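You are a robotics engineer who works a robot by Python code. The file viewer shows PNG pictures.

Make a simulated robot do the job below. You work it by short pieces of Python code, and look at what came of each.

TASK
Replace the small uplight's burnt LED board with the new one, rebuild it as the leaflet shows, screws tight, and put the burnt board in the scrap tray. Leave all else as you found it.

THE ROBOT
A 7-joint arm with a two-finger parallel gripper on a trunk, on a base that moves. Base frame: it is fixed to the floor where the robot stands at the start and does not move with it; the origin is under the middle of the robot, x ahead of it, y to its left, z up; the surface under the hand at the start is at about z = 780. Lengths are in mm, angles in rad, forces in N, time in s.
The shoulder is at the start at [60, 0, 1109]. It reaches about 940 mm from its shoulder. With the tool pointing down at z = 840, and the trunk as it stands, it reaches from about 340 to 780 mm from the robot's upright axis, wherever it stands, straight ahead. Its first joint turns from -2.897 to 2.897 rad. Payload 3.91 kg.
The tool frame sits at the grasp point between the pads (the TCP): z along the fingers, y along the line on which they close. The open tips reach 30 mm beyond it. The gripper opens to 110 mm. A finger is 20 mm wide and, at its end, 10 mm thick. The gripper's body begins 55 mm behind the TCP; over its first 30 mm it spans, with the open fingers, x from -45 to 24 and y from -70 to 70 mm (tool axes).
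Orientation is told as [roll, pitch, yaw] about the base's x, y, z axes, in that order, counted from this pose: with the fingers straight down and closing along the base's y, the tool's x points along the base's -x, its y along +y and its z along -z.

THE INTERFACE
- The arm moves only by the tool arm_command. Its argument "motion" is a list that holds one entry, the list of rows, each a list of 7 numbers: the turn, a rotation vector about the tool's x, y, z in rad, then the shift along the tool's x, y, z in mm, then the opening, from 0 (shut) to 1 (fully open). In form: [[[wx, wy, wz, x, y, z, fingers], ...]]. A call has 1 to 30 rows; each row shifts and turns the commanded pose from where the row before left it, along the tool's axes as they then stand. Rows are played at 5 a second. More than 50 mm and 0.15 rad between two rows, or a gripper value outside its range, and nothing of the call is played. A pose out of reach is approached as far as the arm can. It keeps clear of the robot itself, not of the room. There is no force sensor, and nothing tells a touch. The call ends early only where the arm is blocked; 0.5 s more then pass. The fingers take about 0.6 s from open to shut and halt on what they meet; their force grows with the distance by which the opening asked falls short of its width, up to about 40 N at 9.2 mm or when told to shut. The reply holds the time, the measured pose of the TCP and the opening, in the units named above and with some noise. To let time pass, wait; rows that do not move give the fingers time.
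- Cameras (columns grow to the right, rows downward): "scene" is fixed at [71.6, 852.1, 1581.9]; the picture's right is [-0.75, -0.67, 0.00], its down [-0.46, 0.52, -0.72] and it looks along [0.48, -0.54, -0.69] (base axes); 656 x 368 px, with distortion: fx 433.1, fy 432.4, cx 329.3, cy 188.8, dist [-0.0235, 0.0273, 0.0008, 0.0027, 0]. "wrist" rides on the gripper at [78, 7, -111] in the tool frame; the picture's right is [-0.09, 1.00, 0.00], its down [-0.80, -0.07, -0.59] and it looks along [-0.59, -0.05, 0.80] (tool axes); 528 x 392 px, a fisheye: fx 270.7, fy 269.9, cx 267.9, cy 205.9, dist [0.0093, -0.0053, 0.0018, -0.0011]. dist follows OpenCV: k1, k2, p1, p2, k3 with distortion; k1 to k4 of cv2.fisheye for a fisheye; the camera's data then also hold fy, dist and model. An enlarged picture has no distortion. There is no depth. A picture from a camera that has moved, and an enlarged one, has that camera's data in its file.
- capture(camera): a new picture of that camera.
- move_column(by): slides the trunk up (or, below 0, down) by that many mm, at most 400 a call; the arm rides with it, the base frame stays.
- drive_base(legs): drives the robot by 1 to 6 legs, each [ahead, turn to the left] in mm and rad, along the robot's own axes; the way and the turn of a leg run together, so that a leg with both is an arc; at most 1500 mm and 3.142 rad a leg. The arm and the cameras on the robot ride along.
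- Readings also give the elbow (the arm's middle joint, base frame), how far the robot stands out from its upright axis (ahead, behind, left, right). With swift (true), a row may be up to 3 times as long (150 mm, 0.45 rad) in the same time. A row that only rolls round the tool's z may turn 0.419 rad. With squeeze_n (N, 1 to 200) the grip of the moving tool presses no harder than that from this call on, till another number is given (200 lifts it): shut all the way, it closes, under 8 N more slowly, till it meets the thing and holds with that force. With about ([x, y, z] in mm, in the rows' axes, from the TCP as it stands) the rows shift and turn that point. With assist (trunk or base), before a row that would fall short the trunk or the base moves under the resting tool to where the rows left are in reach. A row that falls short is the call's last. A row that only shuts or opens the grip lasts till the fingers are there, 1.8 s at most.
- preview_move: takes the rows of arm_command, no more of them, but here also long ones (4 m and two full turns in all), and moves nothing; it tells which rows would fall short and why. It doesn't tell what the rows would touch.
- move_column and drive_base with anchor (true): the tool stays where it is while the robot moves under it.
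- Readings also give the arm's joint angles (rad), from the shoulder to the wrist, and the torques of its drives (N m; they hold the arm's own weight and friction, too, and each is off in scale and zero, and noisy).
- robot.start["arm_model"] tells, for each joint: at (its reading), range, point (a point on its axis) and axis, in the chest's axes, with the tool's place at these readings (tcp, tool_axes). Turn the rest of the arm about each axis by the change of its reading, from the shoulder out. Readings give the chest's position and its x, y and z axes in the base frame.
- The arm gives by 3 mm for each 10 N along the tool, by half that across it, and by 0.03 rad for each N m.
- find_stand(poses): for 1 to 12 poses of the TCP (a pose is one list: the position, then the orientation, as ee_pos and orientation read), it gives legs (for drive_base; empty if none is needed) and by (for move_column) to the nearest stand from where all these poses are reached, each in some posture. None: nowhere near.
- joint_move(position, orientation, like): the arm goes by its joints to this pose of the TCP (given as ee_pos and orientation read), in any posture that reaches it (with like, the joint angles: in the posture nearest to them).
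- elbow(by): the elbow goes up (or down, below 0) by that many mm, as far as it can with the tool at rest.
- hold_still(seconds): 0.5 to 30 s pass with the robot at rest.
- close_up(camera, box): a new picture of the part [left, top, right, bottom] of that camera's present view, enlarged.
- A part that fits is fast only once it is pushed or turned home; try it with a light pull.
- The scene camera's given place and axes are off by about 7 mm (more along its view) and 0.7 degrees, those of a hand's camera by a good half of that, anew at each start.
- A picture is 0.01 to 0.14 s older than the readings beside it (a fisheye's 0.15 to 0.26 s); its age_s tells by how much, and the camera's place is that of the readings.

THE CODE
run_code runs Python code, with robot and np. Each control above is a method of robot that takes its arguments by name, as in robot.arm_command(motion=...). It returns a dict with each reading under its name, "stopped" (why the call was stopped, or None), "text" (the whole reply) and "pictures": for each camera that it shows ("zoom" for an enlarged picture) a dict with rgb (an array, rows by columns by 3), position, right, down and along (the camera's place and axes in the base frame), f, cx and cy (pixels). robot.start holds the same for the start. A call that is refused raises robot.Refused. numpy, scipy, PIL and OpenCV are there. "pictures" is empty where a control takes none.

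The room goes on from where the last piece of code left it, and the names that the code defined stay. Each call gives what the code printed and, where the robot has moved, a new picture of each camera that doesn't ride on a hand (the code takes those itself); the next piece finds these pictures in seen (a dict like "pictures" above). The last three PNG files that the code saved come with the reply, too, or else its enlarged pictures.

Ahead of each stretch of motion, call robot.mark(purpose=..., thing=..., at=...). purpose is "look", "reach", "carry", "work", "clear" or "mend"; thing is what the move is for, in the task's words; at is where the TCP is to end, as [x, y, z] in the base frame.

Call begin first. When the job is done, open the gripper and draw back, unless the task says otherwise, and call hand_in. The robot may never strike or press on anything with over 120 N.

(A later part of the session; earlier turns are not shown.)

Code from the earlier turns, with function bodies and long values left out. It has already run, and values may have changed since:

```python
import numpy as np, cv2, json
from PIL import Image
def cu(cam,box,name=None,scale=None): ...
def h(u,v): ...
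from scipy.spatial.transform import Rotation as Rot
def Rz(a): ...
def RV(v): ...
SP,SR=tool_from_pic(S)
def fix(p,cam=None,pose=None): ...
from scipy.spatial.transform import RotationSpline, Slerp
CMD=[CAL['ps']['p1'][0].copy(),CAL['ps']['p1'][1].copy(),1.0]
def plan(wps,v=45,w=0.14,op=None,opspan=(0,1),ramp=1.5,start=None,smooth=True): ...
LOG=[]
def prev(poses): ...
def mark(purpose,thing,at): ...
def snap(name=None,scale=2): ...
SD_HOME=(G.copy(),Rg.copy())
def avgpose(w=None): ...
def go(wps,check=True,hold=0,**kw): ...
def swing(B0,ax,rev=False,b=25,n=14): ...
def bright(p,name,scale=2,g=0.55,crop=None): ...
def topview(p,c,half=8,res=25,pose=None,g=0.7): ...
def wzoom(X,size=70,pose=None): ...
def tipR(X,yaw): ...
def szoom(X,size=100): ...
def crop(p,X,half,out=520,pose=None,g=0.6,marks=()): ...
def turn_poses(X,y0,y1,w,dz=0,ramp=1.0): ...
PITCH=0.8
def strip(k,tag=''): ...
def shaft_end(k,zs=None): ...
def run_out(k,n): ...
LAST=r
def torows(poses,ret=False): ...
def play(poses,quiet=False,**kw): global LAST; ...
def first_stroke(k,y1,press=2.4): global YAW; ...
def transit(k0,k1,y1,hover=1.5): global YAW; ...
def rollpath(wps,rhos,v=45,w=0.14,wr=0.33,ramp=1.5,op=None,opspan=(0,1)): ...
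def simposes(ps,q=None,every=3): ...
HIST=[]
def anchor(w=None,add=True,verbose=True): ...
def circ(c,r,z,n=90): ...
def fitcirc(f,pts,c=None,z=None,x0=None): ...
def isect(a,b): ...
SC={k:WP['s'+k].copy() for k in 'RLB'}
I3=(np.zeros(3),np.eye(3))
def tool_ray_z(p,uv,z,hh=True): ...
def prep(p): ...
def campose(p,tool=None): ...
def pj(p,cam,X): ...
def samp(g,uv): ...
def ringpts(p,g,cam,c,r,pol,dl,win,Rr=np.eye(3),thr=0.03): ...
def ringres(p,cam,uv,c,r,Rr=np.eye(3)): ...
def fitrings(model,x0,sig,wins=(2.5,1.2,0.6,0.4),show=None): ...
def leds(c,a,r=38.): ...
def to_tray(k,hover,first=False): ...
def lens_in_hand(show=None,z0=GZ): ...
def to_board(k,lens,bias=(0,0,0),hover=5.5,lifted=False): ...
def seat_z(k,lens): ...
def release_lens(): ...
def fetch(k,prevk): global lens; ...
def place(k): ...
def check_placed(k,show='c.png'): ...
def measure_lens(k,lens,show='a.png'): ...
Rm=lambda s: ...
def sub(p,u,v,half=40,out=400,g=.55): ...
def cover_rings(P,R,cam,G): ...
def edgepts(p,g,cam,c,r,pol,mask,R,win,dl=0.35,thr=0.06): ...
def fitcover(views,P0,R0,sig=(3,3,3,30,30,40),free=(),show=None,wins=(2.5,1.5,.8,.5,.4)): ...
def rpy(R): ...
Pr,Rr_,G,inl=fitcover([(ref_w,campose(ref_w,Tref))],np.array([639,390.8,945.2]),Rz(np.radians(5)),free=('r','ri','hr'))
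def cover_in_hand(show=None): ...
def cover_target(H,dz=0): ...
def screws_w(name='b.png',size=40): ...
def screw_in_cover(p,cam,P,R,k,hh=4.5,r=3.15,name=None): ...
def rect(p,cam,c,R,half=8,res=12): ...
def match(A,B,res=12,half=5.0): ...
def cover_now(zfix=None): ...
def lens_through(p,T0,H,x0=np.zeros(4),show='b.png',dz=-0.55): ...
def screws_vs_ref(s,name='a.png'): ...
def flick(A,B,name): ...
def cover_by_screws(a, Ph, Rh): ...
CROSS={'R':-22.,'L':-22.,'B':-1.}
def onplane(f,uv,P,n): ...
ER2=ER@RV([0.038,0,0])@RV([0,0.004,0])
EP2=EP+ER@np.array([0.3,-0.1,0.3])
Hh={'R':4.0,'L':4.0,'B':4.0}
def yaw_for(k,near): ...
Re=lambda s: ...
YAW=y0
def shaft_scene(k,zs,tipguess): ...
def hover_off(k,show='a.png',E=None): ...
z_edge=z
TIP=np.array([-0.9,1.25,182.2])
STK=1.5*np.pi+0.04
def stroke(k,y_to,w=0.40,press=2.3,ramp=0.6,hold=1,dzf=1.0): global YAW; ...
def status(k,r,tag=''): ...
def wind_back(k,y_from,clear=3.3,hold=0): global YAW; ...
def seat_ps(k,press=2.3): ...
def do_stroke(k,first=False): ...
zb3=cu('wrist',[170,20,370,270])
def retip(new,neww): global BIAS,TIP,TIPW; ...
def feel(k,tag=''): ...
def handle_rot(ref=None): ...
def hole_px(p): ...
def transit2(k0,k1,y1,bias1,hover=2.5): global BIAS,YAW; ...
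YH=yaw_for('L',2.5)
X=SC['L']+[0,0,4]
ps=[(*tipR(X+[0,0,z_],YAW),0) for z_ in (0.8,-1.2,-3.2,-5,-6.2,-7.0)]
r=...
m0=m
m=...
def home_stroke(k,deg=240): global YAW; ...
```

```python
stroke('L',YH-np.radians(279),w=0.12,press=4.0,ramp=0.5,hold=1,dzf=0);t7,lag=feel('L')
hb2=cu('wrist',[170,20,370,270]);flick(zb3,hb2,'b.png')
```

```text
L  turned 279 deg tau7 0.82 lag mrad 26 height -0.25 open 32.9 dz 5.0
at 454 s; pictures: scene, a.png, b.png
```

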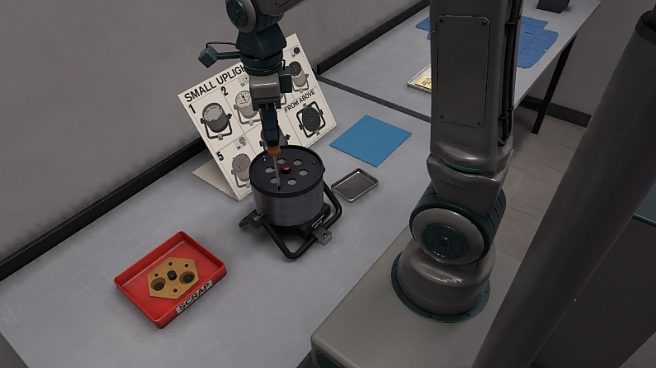

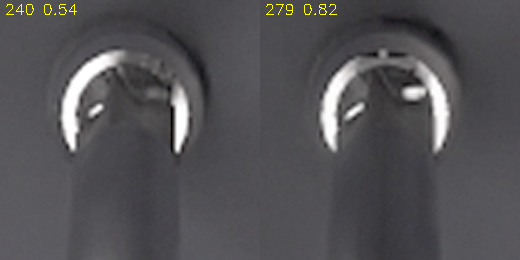

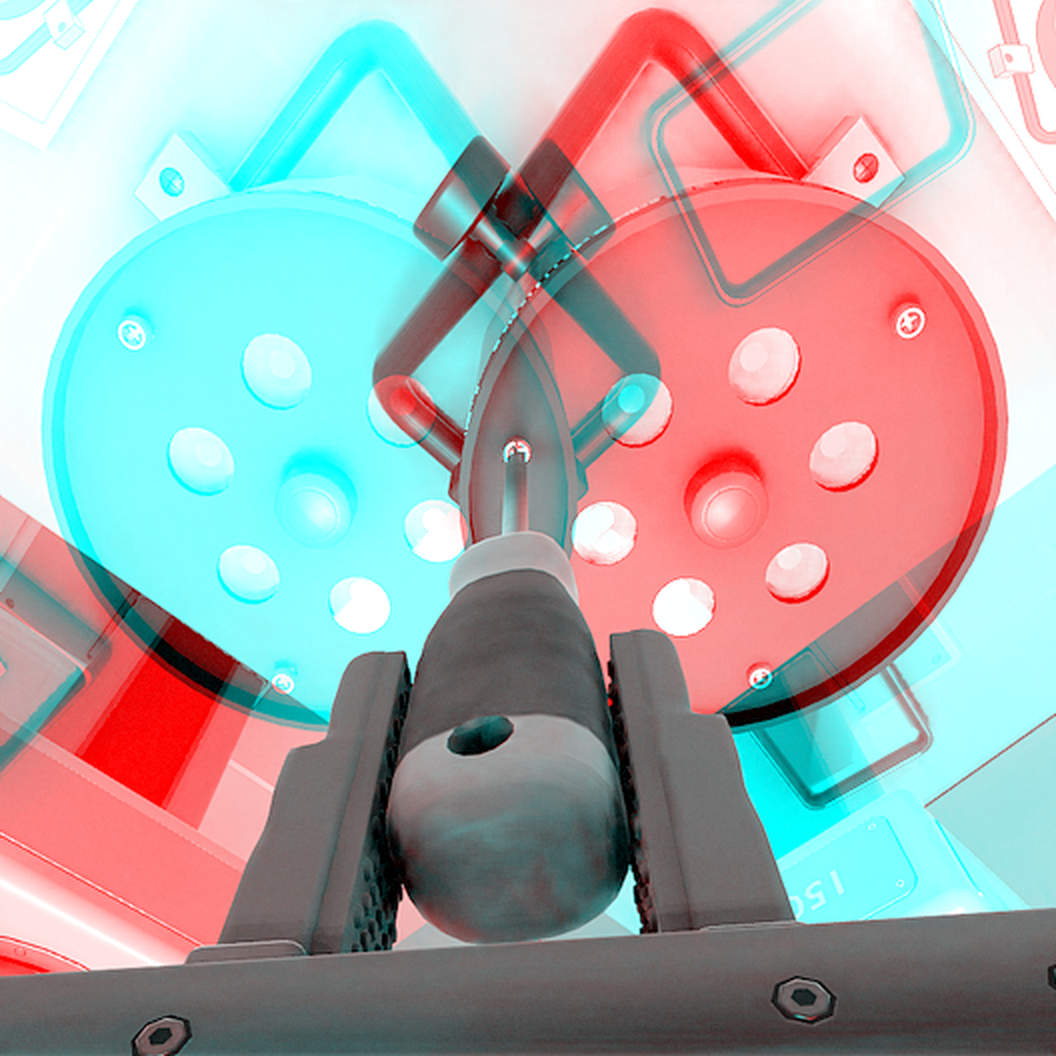

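```python
YH=yaw_for('B',2.8);print(YH)
t=prev(turn_poses(SC['B']+[0,0,8],YAW,YH,0.4))
print(t)
if 'every row is in reach' in t:
    o,b=transit2('L','B',YH,[0.3,-0.2,0.2])
    P,R=avgpose();zz=wzoom(SC['R'],36,(P,R));zl=wzoom(SC['L'],36,(P,R))
    Image.fromarray(np.hstack([topview(zz,SC['R'],8,25,(P,R)),topview(zl,SC['L'],8,25,(P,R))])).save('b.png')
```

```text
2.8361600344907854
every row is in reach
t 459.3 ee [ 705.6  397.  1137.6] dP [-0.05  0.07  0.17] dR(mrad) [ 0.    0.   -6.16] open 32.9 q [ 0.29  0.29  0.22  1.75 -0.07  1.12 -2.81] tau [ -0.25 -15.55   0.59  -7.37  -0.05   0.01   0.1 ] elbow [ 375.   391.7 1463.8] trunk [-554.0, 56.0] 
B ring [0.48 0.03] [67] shaft end 22.00 | by z reading [-1.38 -0.43  3.19] | TIP-HEAD [-1.36 -0.44  3.28] | true-cmd [-1.06 -0.64  0.98]
at 459 s; pictures: scene, a.png, b.png
```

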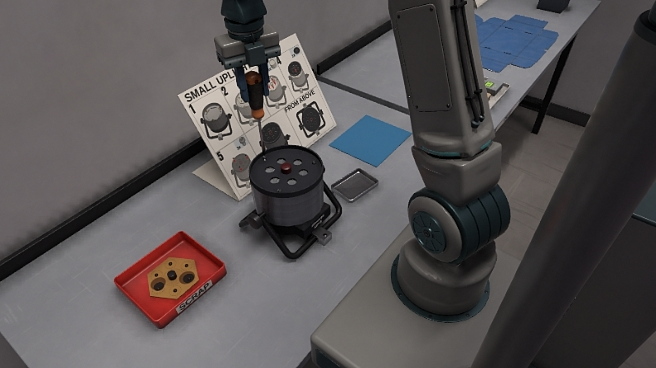

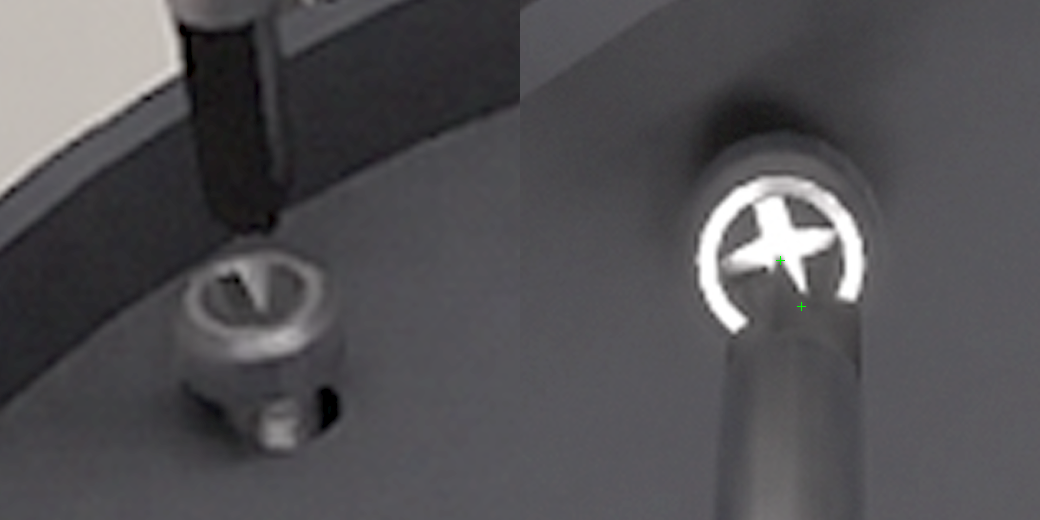

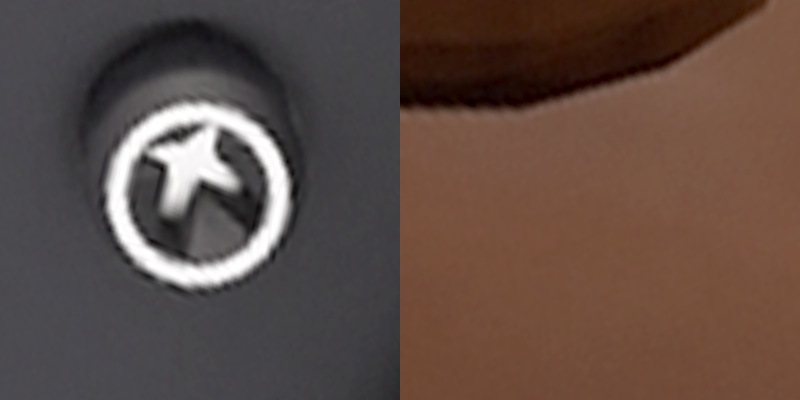

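```python
BIAS=np.array([-0.7,-0.45,0.5]);X=SC['B']+[0,0,4]
mark('work','back screw',tipR(SC['B']+[0,0,-5],YAW)[0])
ps=[(*tipR(X+[0,0,z_],YAW),0) for z_ in (1.6,0.2,-1.4,-3.2,-5,-6.2,-7.0)]
r=play(ps+[ps[-1]],quiet=True);SH=[];m=status('B',r)
if m<4.5:
    r=stroke('B',YH-STK,w=0.36,ramp=1.2);m=status('B',r);m0=m;Hh['B']=3.4
    if m<3.6:
        ps=wind_back('B',YH);play(ps+[ps[-1]]*2)
        o,b=hover_off('B','b.png');print(BIAS)
```

```text
B  expected 4.00 measured 4.32 (edge 40) dz 3.7 rot err [ 0.  2. -6.] tau [ -0.32 -13.79   0.46  -5.26  -0.04  -0.22   0.07] open 32.9 t 461.1
B  expected 3.39 measured 3.32 (edge 43) dz 3.2 rot err [-3. -4. -7.] tau [ -1.08 -11.8   -1.08  -5.22   0.2   -0.1    0.1 ] open 32.9 t 464.6
t 468.2 ee [ 707.6  397.9 1134. ] dP [ 0.95  0.72 -1.63] dR(mrad) [-2.86  0.91 -6.16] open 32.9 q [ 0.29  0.29  0.22  1.75 -0.07  1.11 -2.8 ] tau [ -0.47 -15.32   0.08  -7.3   -0.05   0.1    0.1 ] elbow [ 376.5  390.9 1461.8] trunk [-554.0, 56.0] 
B ring [0.25 0.31] [45] shaft end 19.75 | by z reading [0.28 0.67 0.31] | TIP-HEAD [0.45 0.6  0.96] | true-cmd [-0.25  0.15 -0.14]
[-0.7  -0.45  0.5 ]
at 468 s; pictures: scene, a.png, b.png
```

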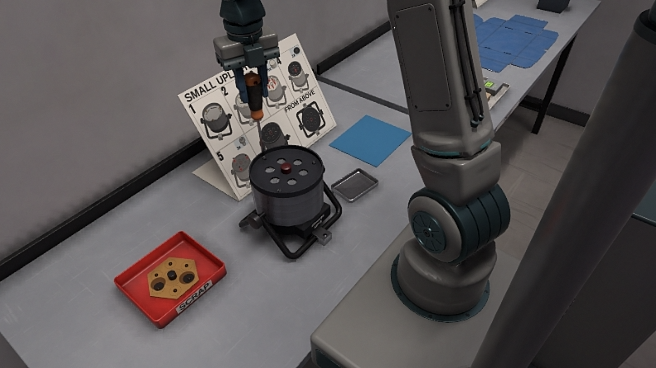

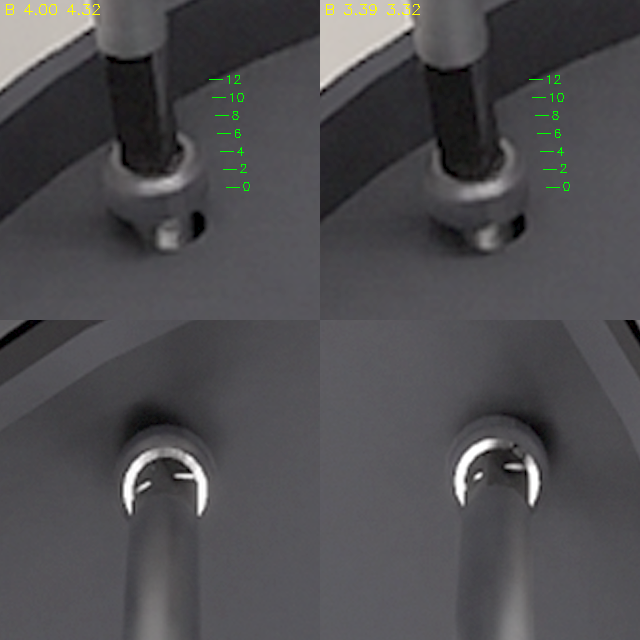

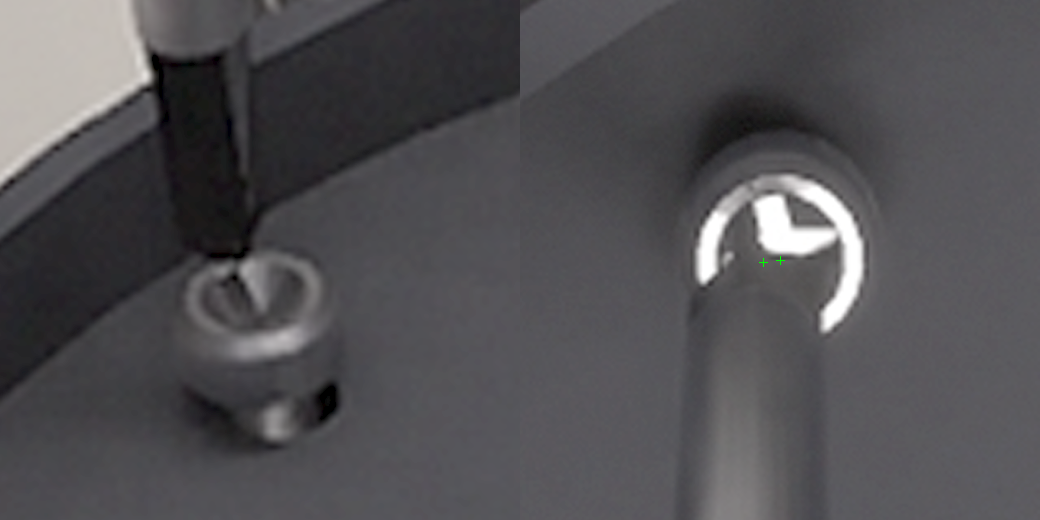

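```python
BIAS=np.array([-0.25,0.3,0.2])
for i in range(5):
    m=do_stroke('B',first=(i==0))
    if abs((m0-m)-0.6*(i+1))>0.3: print('off');break
```

```text
B  expected 2.80 measured 2.72 (edge 39) dz 3.2 rot err [ 0.  1. -1.] tau [ -0.78 -12.48  -1.76  -5.58  -0.13  -0.04   0.06] open 32.9 t 472.0
B  expected 2.20 measured 2.12 (edge 39) dz 2.8 rot err [ 2.  1. -4.] tau [ -0.47 -12.14  -1.52  -5.67  -0.02  -0.04   0.08] open 32.9 t 478.8
B  expected 1.60 measured 1.37 (edge 37) dz 2.7 rot err [-0. -4. -4.] tau [  0.25 -11.83  -1.7   -4.06  -0.17  -0.04   0.06] open 32.9 t 485.7
B  expected 1.00 measured 1.02 (edge 36) dz 2.8 rot err [ 2. -1. -3.] tau [ -0.69 -11.17  -1.81  -4.52  -0.08  -0.23   0.11] open 32.9 t 492.8
B  expected 0.40 measured 0.27 (edge 40) dz 3.4 rot err [ 4. -6. -6.] tau [  0.43 -11.7   -1.79  -4.36  -0.05  -0.03   0.05] open 32.9 t 499.9
at 500 s; pictures: scene, a.png
```

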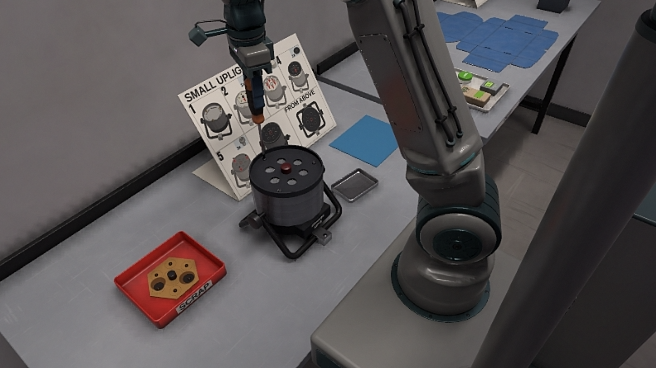

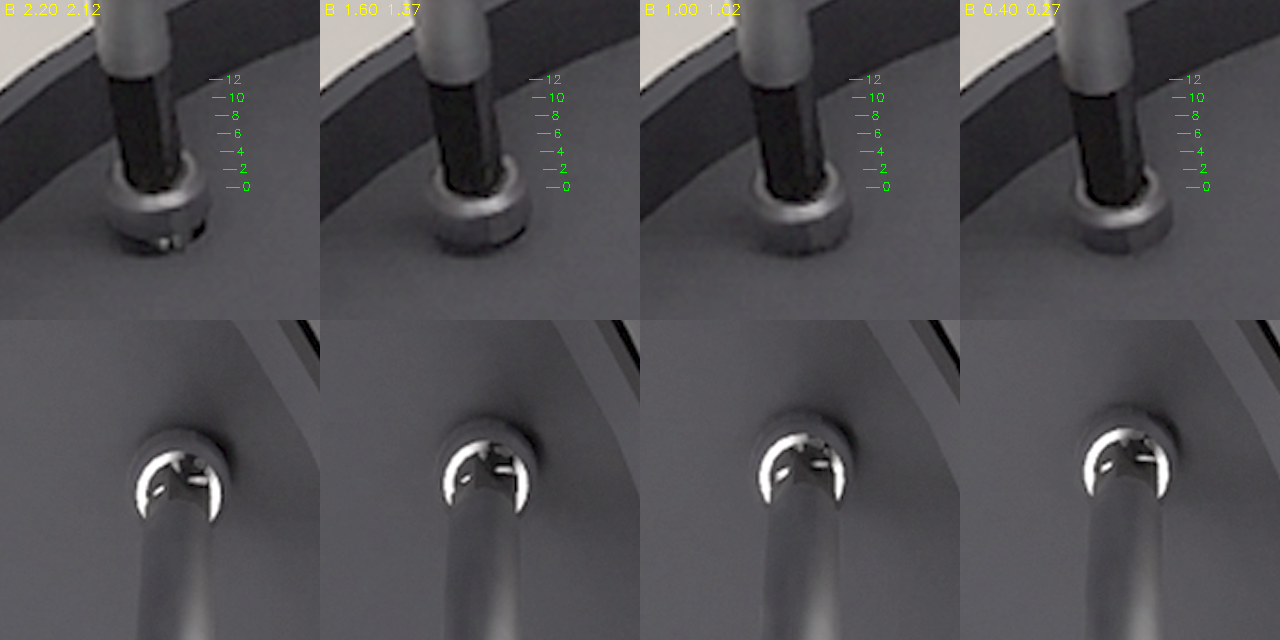

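```python
FH=[];t7,lag=home_stroke('B')
if 0.38<t7<0.66:
    stroke('B',YH-np.radians(279),w=0.12,press=4.0,ramp=0.5,hold=1,dzf=0);t7,lag=feel('B')
hb2=cu('wrist',[170,20,370,270]);flick(zb3,hb2,'b.png');print(YAW,LAST['joint angles'])
```

```text
15 rows
B  turned 240 deg tau7 0.49 lag mrad 14 height -0.13 open 32.1 dz 4.5
B  turned 279 deg tau7 0.85 lag mrad 19 height -0.03 open 32.1 dz 4.8
-2.033308578573394 [-0.48, 0.368, -0.745, 1.768, 0.281, 1.112, 1.731]
at 509 s; pictures: scene, a.png, b.png
```

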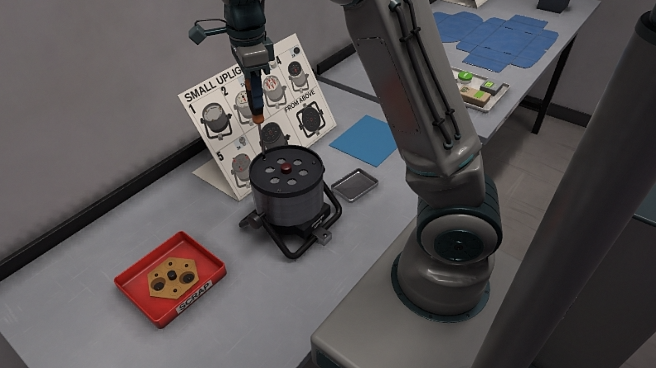

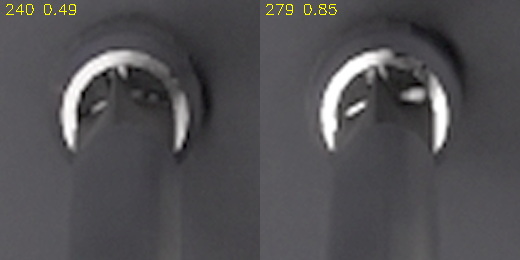

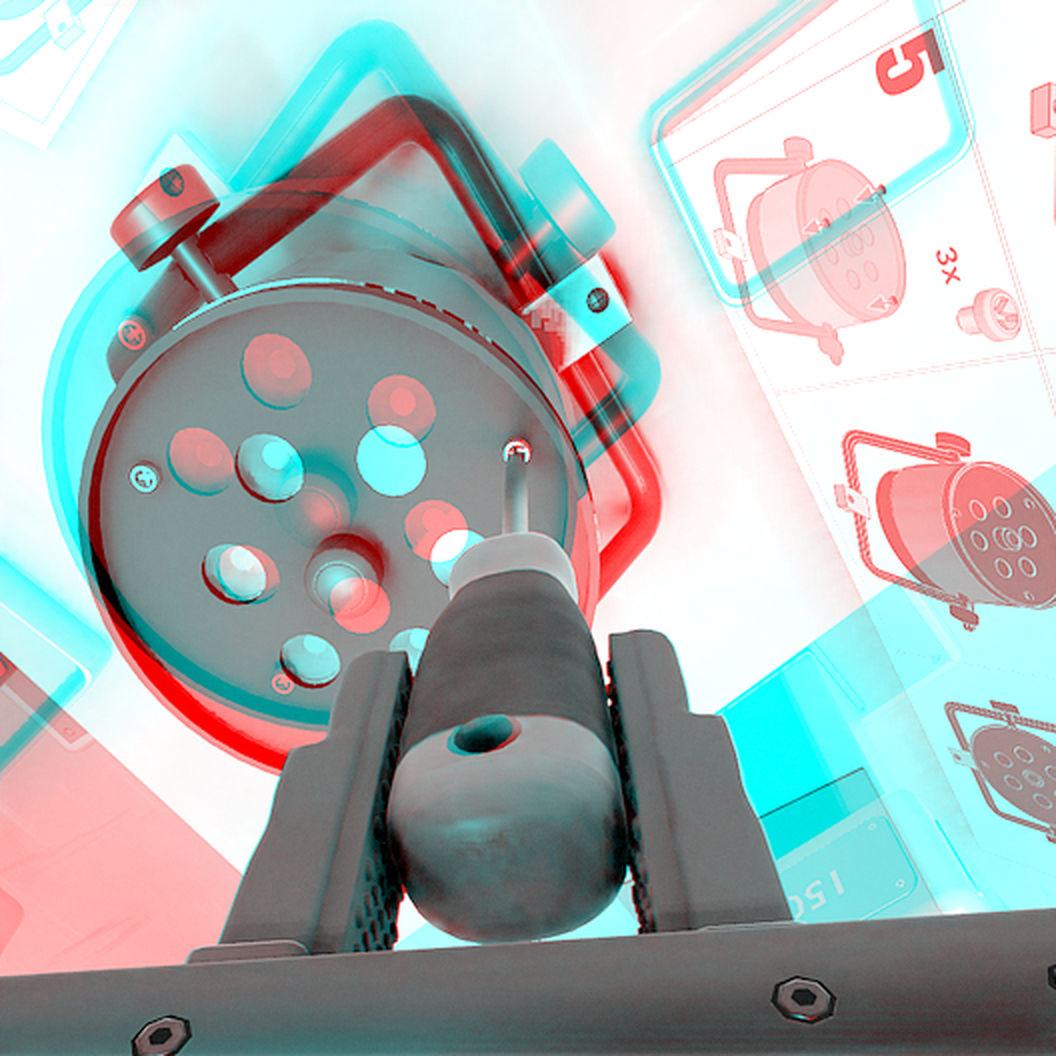

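```python
A=SC['B'];y0=YAW
mark('clear','back screw',tipR(A+[-8,-12,45],y0)[0])
ps=[(*tipR(A+[0,0,z_],y0+d_),0) for z_,d_ in ((-7,0.04),(-3,0.05),(4,0.05))]
ps+=plan([tipR(A+[-1,-1,22],y0+0.05),tipR(A+[-8,-12,45],y0)],v=20,ramp=0.5,start=ps[-1])
play(ps+[ps[-1]]*2);YAW=y0
w=snap();anchor(w);P,R=avgpose(w)
s=cu('scene',[240,140,340,200]);bright(s,'a.png',2,.55);fin_s=s
zw=wzoom(np.array([639,391,945.]),170,(P,R));bright(zw,'b.png',2,.6)
Pb,Rb,_,ib=fitcover([(s,campose(s))],Pr,Rr_,sig=(3,3,.02,3,3,40));print('scene',Pb,rpy(Rb))
Image.fromarray(np.hstack([crop(szoom(SC[k]),SC[k],40,400) for k in 'RLB'])).save('c.png')
```

```text
t 510.5 ee [ 696.8  385.5 1178.2] dP [-0.14 -0.23  2.27] dR(mrad) [ 3.13  1.78 -5.69] open 32.1 q [-0.49  0.3  -0.77  1.7   0.23  1.23  1.77] tau [ -0.11 -12.94  -2.14  -7.34   0.01  -0.04   0.1 ] elbow [ 364.1  465.7 1464.7] trunk [-554.0, 56.0] 
anchor [ 0.02 -0.03  0.13  0.22  0.08 -0.25] | residual now [ 0.2  -0.31  1.69] [ 2.31  2.17 -4.76]
scene [639.05 390.49 943.93] [0.16 0.1  4.98]
at 510 s; pictures: scene, a.png, b.png, c.png
```

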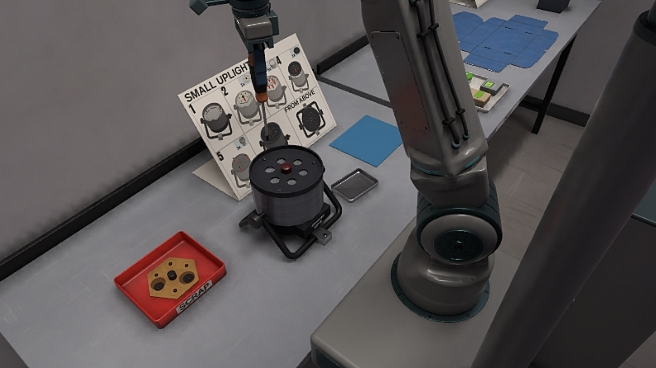

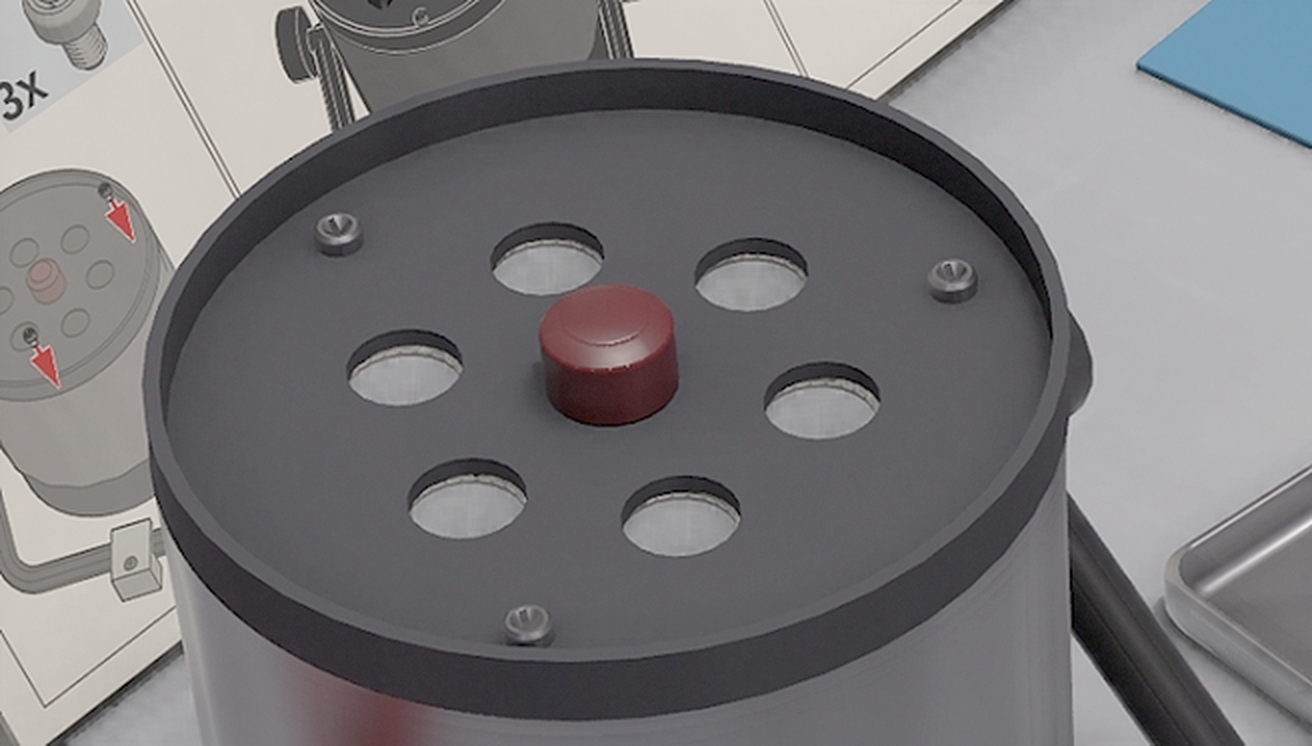

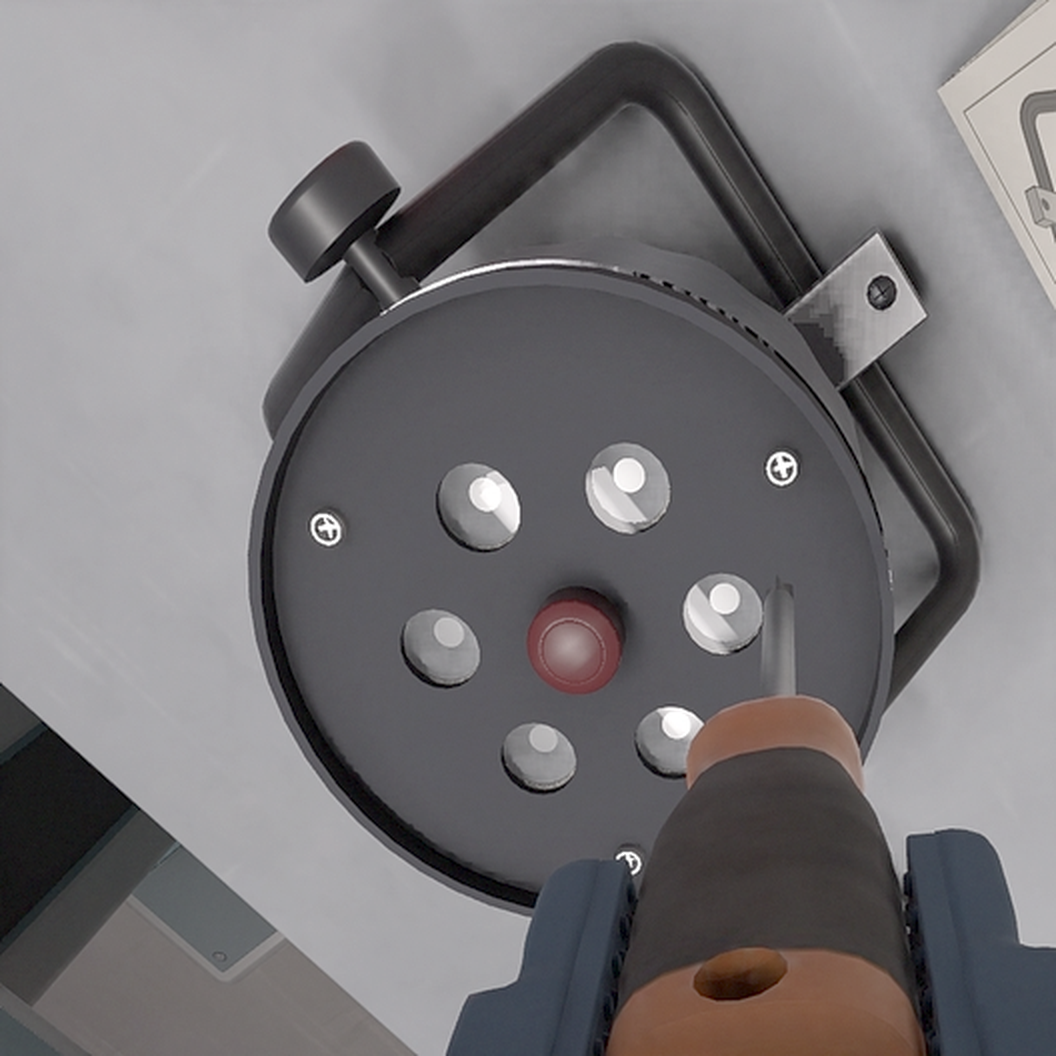

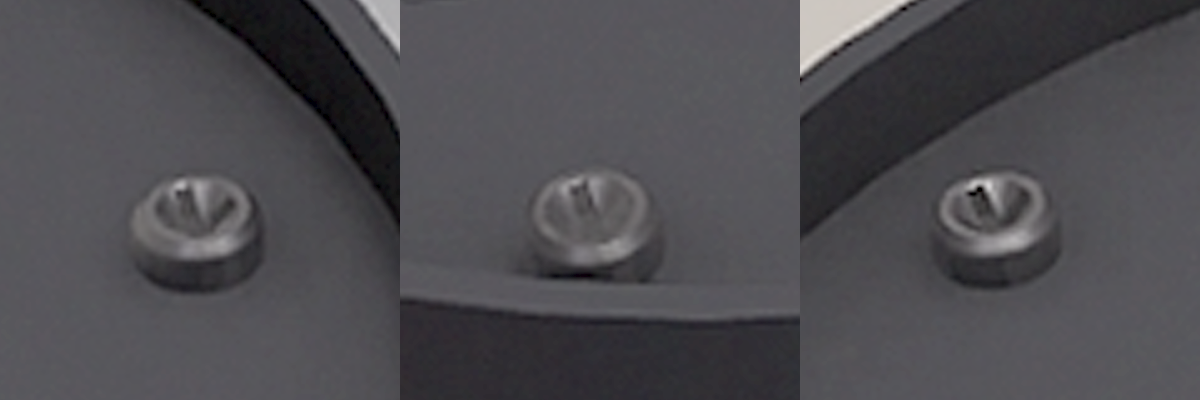

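```python
for nm in ('z1','z2','z3','zz','za','zc','s1','g0s','p1s','p2s','p3s','p6s','p7s','zs0','p8s'):
    p=globals()[nm]
    if isinstance(p,dict) and 'rgb' in p and np.linalg.norm(np.array(p['position'])-SP)<1 and p.get('model') is None:
        uv=pj(p,campose(p),np.array([[639,391,944.]]))[0];H_,W_=p['rgb'].shape[:2]
        if 60<uv[0]<W_-60 and 40<uv[1]<H_-40:
            Pb,Rb,_,ib=fitcover([(p,campose(p))],np.array([639.05,390.5,943.93]),Rr_,sig=(3,3,.02,3,3,40));print(nm,round(p['f']),Pb,rpy(Rb),sum(ib))
c0=CMD[0].copy();rho0=-(YAW+2.95);Rst=CMD[1]@RV([0,0,-rho0])
slE=Slerp([0,1],Rot.from_matrix([Rst,ER2]));Re=lambda s:slE(s).as_matrix()
wps=[(c0,Rst),(np.array([640,270,1180.]),Re(.06)),(np.array([545,100,1115.]),Re(.36)),(np.array([480,-75,950.]),Re(.82)),(EP2+[1,3,50],Re(.99)),(EP2+[0,0,14],ER2)]
ps=rollpath(wps,[rho0,-0.7,-0.38,-0.08,0,0])
print(len(ps));simposes(ps,every=2);print(prev(ps))
```

```text
z3 2682 [639.77 390.88 943.92] [0.16 0.11 5.06] 375
p7s 2478 [639.75 390.96 943.92] [0.14 0.09 5.09] 363
zs0 2835 [639.69 391.02 943.92] [0.1  0.08 5.05] 349
18
0 [-0.48  0.28 -0.79  1.73  0.21  1.21  1.77] e0.000 tcp [ 690.  370. 1177.] tip [692. 369. 995.] elbow [ 358.  460. 1468.]
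2 [-0.41  0.18 -0.88  1.84  0.19  1.13  1.76] e0.000 tcp [ 653.  295. 1180.] tip [666. 295. 998.] elbow [ 329.  432. 1479.]
4 [-0.31  0.07 -0.97  1.97  0.23  0.95  1.69] e0.000 tcp [ 610.  217. 1171.] tip [651. 218. 994.] elbow [ 290.  404. 1487.]
6 [-0.1   0.09 -1.05  2.1   0.58  0.8   1.32] e0.000 tcp [ 568.  145. 1140.] tip [641. 146. 973.] elbow [ 293.  392. 1486.]
8 [ 0.3   0.3  -0.99  2.15  1.17  0.94  0.75] e0.000 tcp [ 534.   73. 1098.] tip [643.  73. 952.] elbow [ 355.  353. 1466.]
10 [ 0.7   0.58 -0.83  2.1   1.55  1.24  0.46] e0.000 tcp [ 509.    5. 1045.] tip [650.   2. 930.] elbow [ 403.  259. 1414.]
12 [ 1.    0.85 -0.64  1.96  1.77  1.5   0.37] e0.000 tcp [488. -54. 981.] tip [653. -61. 903.] elbow [ 401.  157. 1337.]
14 [ 1.23  1.12 -0.46  1.75  1.88  1.66  0.36] e0.000 tcp [469. -99. 906.] tip [ 646. -110.  866.] elbow [ 363.   81. 1243.]
16 [ 1.37  1.37 -0.32  1.51  1.92  1.72  0.36] e0.000 tcp [ 459. -119.  826.] tip [ 640. -134.  814.] elbow [ 325.   46. 1150.]
17 [ 1.39  1.41 -0.29  1.46  1.91  1.71  0.35] e0.000 tcp [ 459. -120.  809.] tip [ 640. -136.  798.] elbow [ 318.   43. 1133.]
every row is in reach
at 510 s; pictures: scene
```

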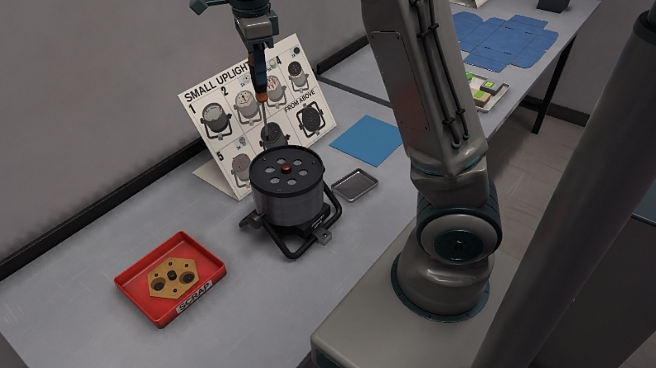

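```python
for i,(r,c) in enumerate(LOG[:9]): print(i,round(r['clock'],1),np.round(c[0],1),np.round(c[1][:,0],2),np.round(c[1][:,2],2),round(c[2]*110),np.round(r['joint angles'],2),r['opening'],r['robot x, y, heading'])
print(SD_HOME)
mark('carry','screwdriver',EP2)
play(ps+[ps[-1]]*2,swift=True)
w=snap();anchor(w);pose=avgpose(w)
zb4=cu('wrist',[170,20,370,270],'a.png',2);z=wzoom(pose[0]+pose[1]@TIP,30,pose);s=szoom(pose[0]+pose[1]@(TIP-[0,0,30]),50);bright(s,'c.png',2,.7)
c=np.array([-1.3,1.3,179.7]);mk_=[c,c+[0,3,0],c-[0,3,0],c+[2.75,0,0]]
Image.fromarray(np.hstack([crop(p,c,p['f']*12/300,520,pose=I3,g=.5,marks=mk_) for p in (z_edge,z)])).save('b.png')
```

```text
0 12.3 [941.9 571.3 922.7] [-0.1  1.  -0. ] [ 0.27  0.03 -0.96] 46 [-0.25  1.06 -0.2   1.04  0.2   0.78  1.59] 46.1 [175.2, 410.2, 0.076]
1 13.7 [973.6 566.6 817.8] [-0.09  0.99 -0.05] [ 0.26 -0.03 -0.97] 42 [-0.23  1.38 -0.24  0.69  0.18  0.84  1.65] 41.9 [175.2, 410.2, 0.076]
2 14.5 [973.6 566.6 817.8] [-0.09  0.99 -0.05] [ 0.26 -0.03 -0.97] 0 [-0.23  1.38 -0.24  0.69  0.18  0.84  1.65] 31.9 [175.2, 410.2, 0.076]
3 20.5 [ 476.9 -125.3  840. ] [ 0.99 -0.12 -0.05] [-0.05  0.01 -1.  ] 0 [ 0.83  1.11 -0.62  1.43  0.69  0.86  1.69] 31.9 [175.2, 410.2, 0.076]
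4 21.5 [ 476.9 -125.3  819.5] [ 0.99 -0.12 -0.05] [-0.05  0.01 -1.  ] 0 [ 0.83  1.14 -0.61  1.42  0.7   0.84  1.69] 31.9 [175.2, 410.2, 0.076]
5 23.1 [ 476.9 -125.3  819.5] [ 0.99 -0.12 -0.05] [-0.05  0.01 -1.  ] 48 [ 0.83  1.14 -0.61  1.42  0.7   0.83  1.69] 47.5 [175.2, 410.2, 0.076]
6 26.4 [ 457.7 -120.2  795.7] [ 0.06 -0.01  1.  ] [ 0.99 -0.12 -0.06] 50 [1.85 1.45 0.33 1.46 1.43 1.21 0.26] 49.8 [175.2, 410.2, 0.076]
7 27.0 [ 457.7 -120.2  795.7] [ 0.06 -0.01  1.  ] [ 0.99 -0.12 -0.06] 0 [1.85 1.45 0.33 1.47 1.44 1.21 0.26] 32.9 [175.2, 410.2, 0.076]
8 30.9 [ 610.5  330.  1145.2] [0.98 0.19 0.  ] [ 0.  0. -1.] 0 [ 0.82  0.07  0.55  2.02 -0.04  1.06  2.78] 32.9 [175.2, 410.2, 0.076]
(array([979.85, 566.  , 794.6 ]), array([[-0.09,  0.96,  0.26],
       [ 0.99,  0.1 , -0.03],
       [-0.05,  0.26, -0.97]]))
t 514.5 ee [ 455.1 -116.9  810.6] dP [-3.43  3.44  1.72] dR(mrad) [-0.82  0.89 -6.56] open 31.9 q [ 1.37  1.41 -0.33  1.49  1.94  1.74  0.34] tau [ -0.71 -24.33  -2.11  -2.59   0.46   1.29   0.05] elbow [ 323.6   45.6 1135.4] trunk [-554.0, 56.0] 
anchor [-0.21  0.19  0.1  -0.07  0.26 -0.76] | residual now [-2.64  2.52  1.38] [-0.78  1.17 -5.94]
at 515 s; pictures: scene, a.png, c.png, b.png
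```

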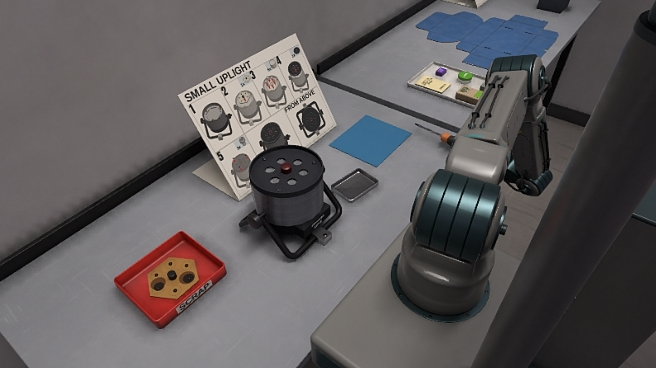

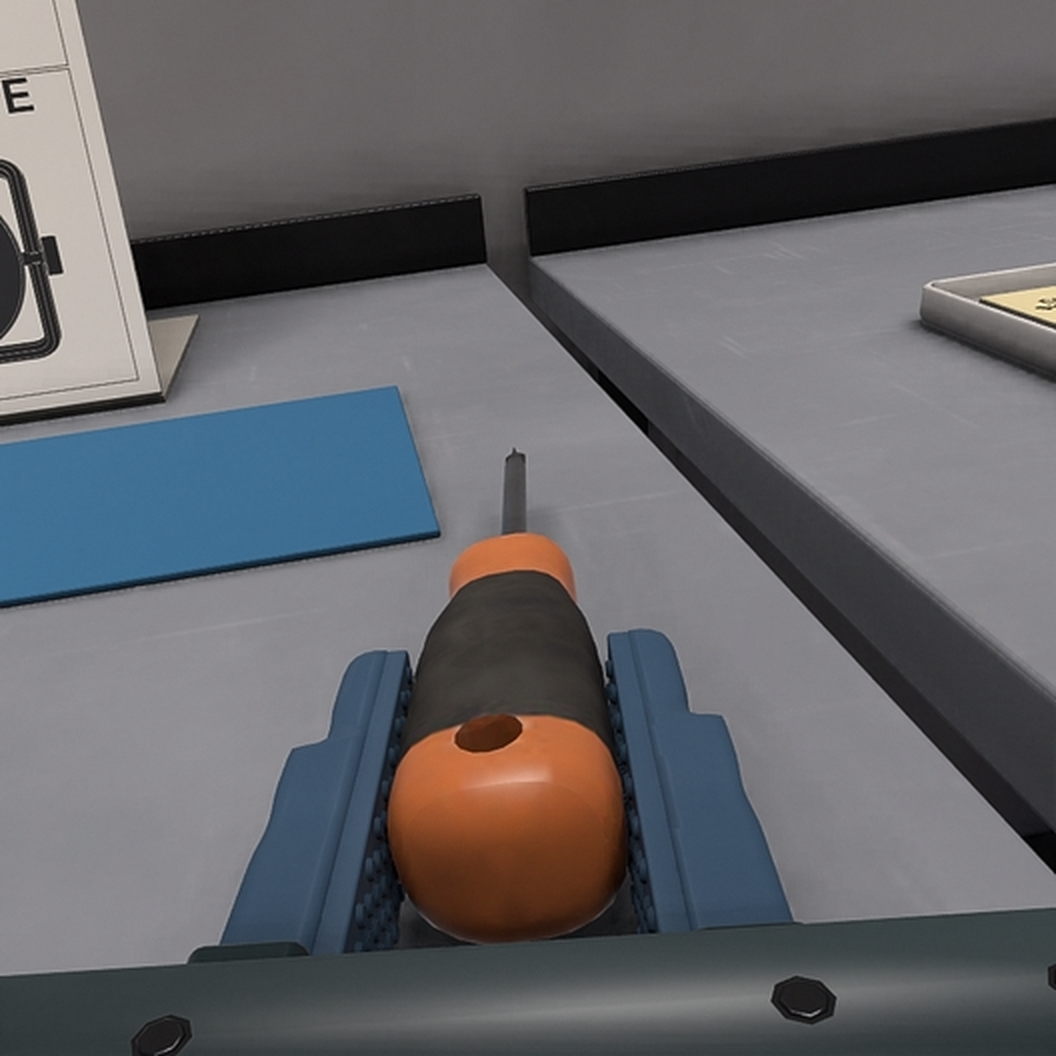

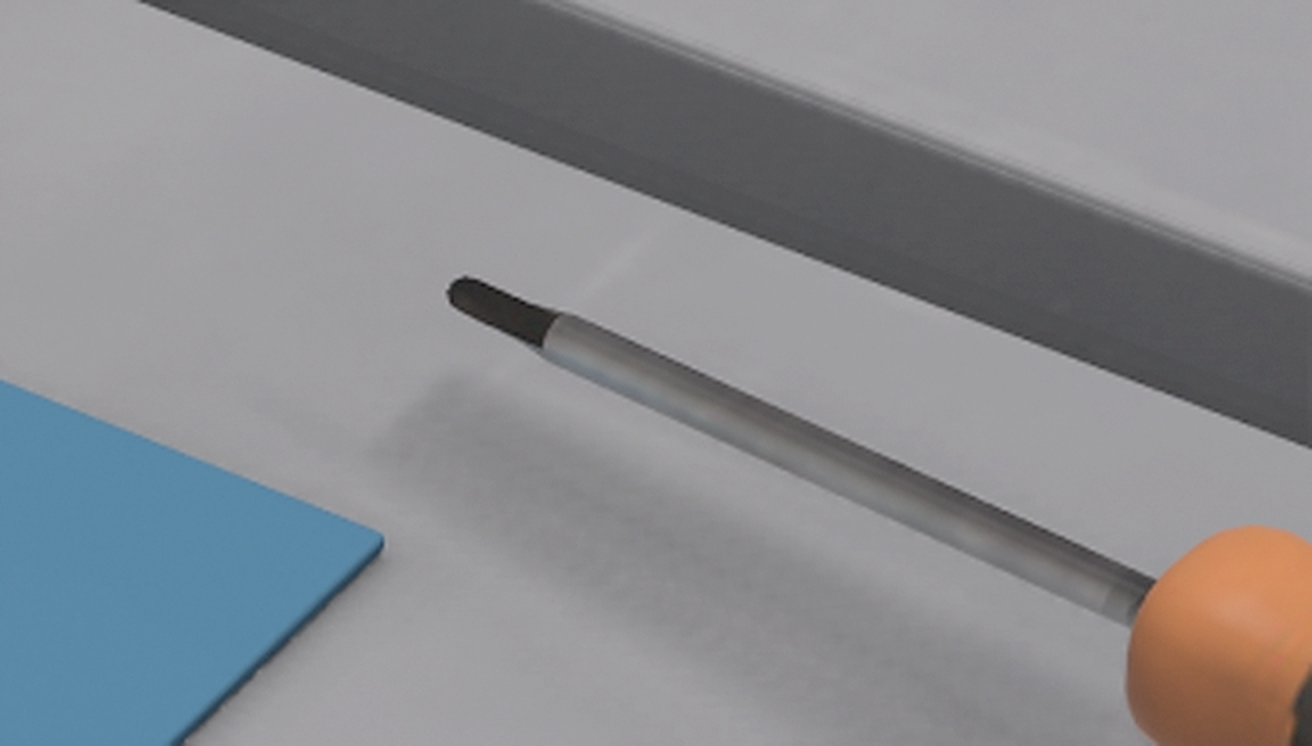

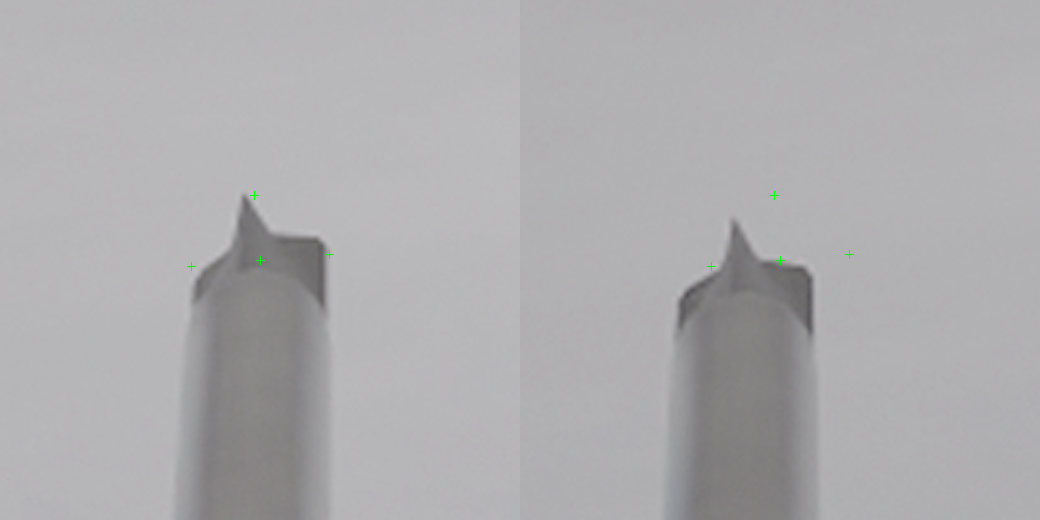

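```python
HIST[:]=HIST[-1:];anchor(add=False)
Rl=ER2@RV([0,0.005,0]);Pl=np.array([457.0,-119.0,795.3])
mark('carry','screwdriver',Pl)
go([(Pl+[0,0,4],Rl),(Pl,Rl)],v=6,ramp=1,hold=1)
mark('clear','screwdriver',Pl)
play([(CMD[0],CMD[1],o_/110) for o_ in (33,37,43,50)]+[(CMD[0],CMD[1],50/110)]*2)
pose=avgpose();sd_w=cu('wrist',[170,20,370,270],'a.png',2)
```

```text
anchor [-2.64  2.52  1.38 -0.78  1.17 -5.94] | residual now [0. 0. 0.] [-0.  0.  0.]
t 515.8 ee [ 456.9 -119.9  795.7] dP [-0.1 -0.9  0.4] dR(mrad) [-0.71 -5.16 -3.58] open 31.9 q [ 1.38  1.45 -0.31  1.44  1.95  1.74  0.35] tau [  0.61 -22.58  -1.99  -2.82   0.49   0.76   0.09] elbow [ 321.5   43.1 1118.5] trunk [-554.0, 56.0] 
t 517.5 ee [ 456.5 -120.9  794. ] dP [-0.5 -1.9 -1.3] dR(mrad) [ 0.52 -6.35 -3.62] open 49.9 q [ 1.38  1.46 -0.31  1.43  1.95  1.74  0.35] tau [ -0.37 -23.52  -2.17  -2.59   0.34   1.19   0.03] elbow [ 321.7   41.7 1114.9] trunk [-554.0, 56.0]
at 518 s; pictures: scene, a.png
```

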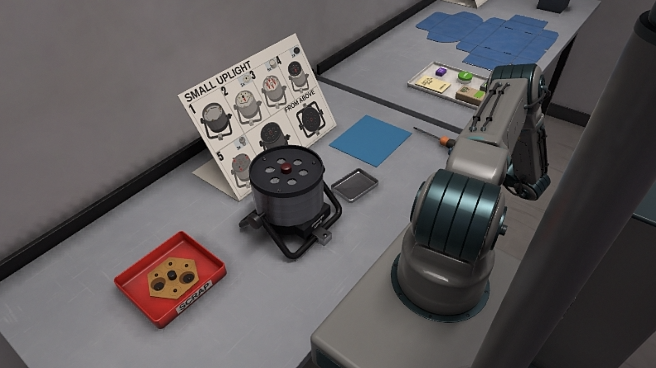

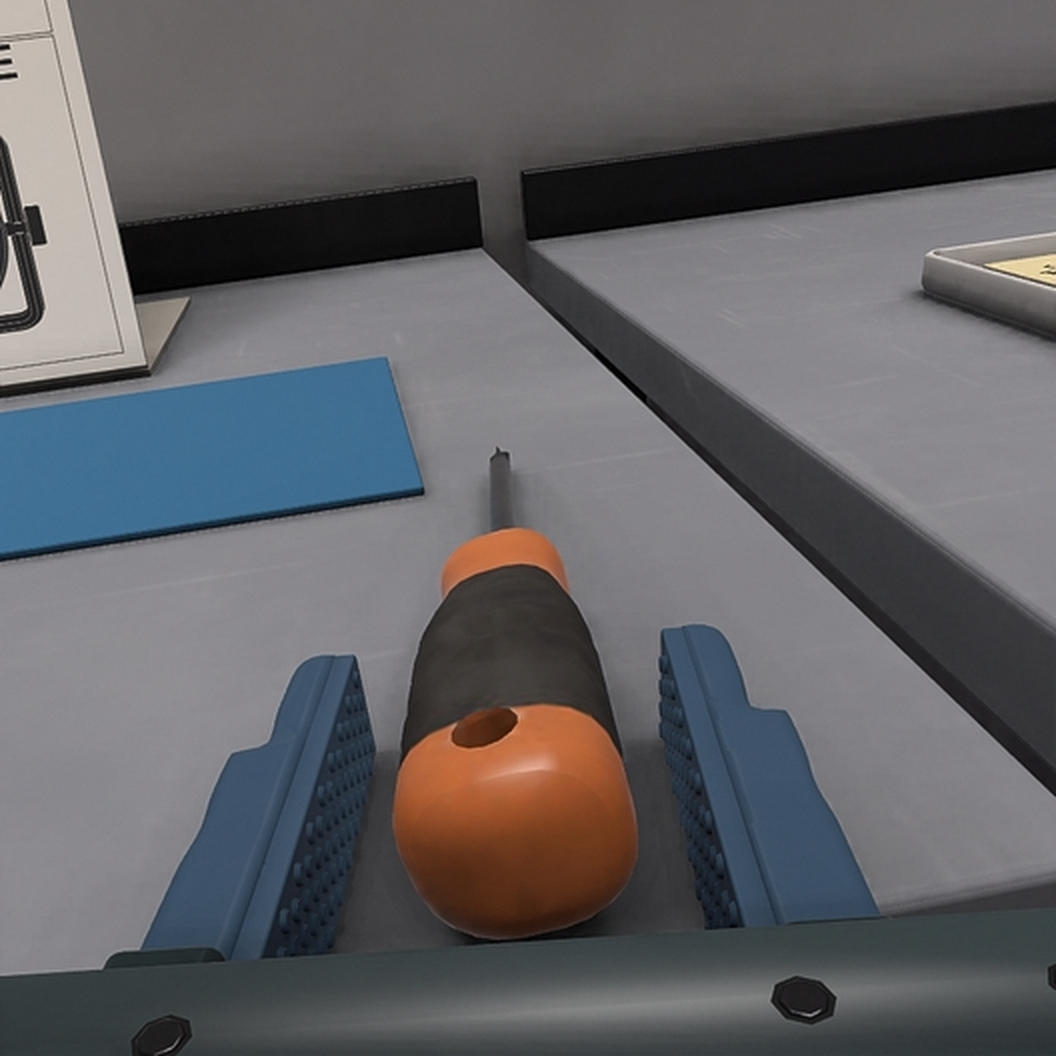

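```python
f=fix(sd_w,pose=pose);pts=[]
for uv in ((515.5,822),(509.5,690),(504.5,580),(500.5,520),(499.5,455)):
    X=onplane(f,h(*uv),EP2,ER2[:,0]);pts.append(X);print(X)
pts=np.array(pts);ax=np.linalg.svd(pts-pts.mean(0))[2][0];ax*=np.sign(ax[0]);print('axis',ax,'az',np.arctan2(ax[1],ax[0]))
tipX=pts[-1];print('tip',tipX)
# butt: the tool's length from the earlier measurements
print('orig swing', [ (n,globals()[n]) for n in ('B0','ax0') if n in globals()])
B0n=pose[0]+pose[1]@np.array([0,0,-25.5]);B0n=pts.mean(0)+ax*((B0n-pts.mean(0))@ax);print('butt',B0n,'len',np.linalg.norm(tipX-B0n))
sw=swing(B0n,ax)[::-1]
d0=CMD[0]-sw[0][0];dR=Rot.from_matrix(CMD[1]@sw[0][1].T).as_rotvec();print('start gap',d0,dR)
ps=[]
for i,(p,R_) in enumerate(sw[1:]):
    a=max(0,1-(i+1)/4);ps.append((p+d0*a,RV(dR*a)@R_,50/110))
simposes(ps,every=2);print(prev(ps));print(ps[-1][0])
```

```text
[ 446.73 -120.75  795.51]
[ 485.03 -122.76  793.44]
[ 534.61 -125.36  790.77]
[ 573.96 -127.1   788.64]
[ 633.29 -130.73  785.44]
axis [ 1.   -0.05 -0.05] az -0.05274120971367002
tip [ 633.29 -130.73  785.44]
orig swing [('B0', array([ 432.88, -117.27,  797.19]))]
butt [ 431.51 -119.89  796.33] len 202.35805747102282
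start gap [0.56 2.21 0.31] [ 0.   -0.01 -0.03]
0 [ 1.36  1.42 -0.33  1.46  1.92  1.68  0.36] e0.000 tcp [ 457. -120.  798.] tip [ 637. -133.  776.] elbow [ 327.   45. 1131.]
2 [ 1.31  1.33 -0.39  1.53  1.86  1.55  0.39] e0.000 tcp [ 457. -121.  803.] tip [ 630. -131.  747.] elbow [ 345.   54. 1166.]
4 [ 1.2   1.23 -0.48  1.6   1.79  1.36  0.48] e0.000 tcp [ 458. -121.  810.] tip [ 612. -130.  712.] elbow [ 376.   73. 1204.]
6 [ 1.06  1.16 -0.58  1.64  1.67  1.16  0.64] e0.000 tcp [ 461. -121.  816.] tip [ 582. -128.  679.] elbow [ 414.  101. 1232.]
8 [ 0.91  1.14 -0.69  1.61  1.49  1.    0.88] e0.000 tcp [ 466. -122.  819.] tip [ 544. -126.  654.] elbow [ 454.  132. 1240.]
10 [ 0.78  1.19 -0.8   1.54  1.28  0.95  1.15] e0.000 tcp [ 471. -122.  820.] tip [ 505. -124.  641.] elbow [ 491.  158. 1228.]
12 [ 0.7   1.25 -0.89  1.46  1.11  0.98  1.36] e0.000 tcp [ 474. -122.  819.] tip [ 475. -123.  637.] elbow [ 516.  176. 1206.]
13 [ 0.67  1.28 -0.92  1.43  1.06  1.    1.43] e0.000 tcp [ 476. -122.  818.] tip [ 465. -122.  636.] elbow [ 523.  181. 1196.]
every row is in reach
[ 475.68 -122.22  817.98]
at 518 s; pictures: scene
```

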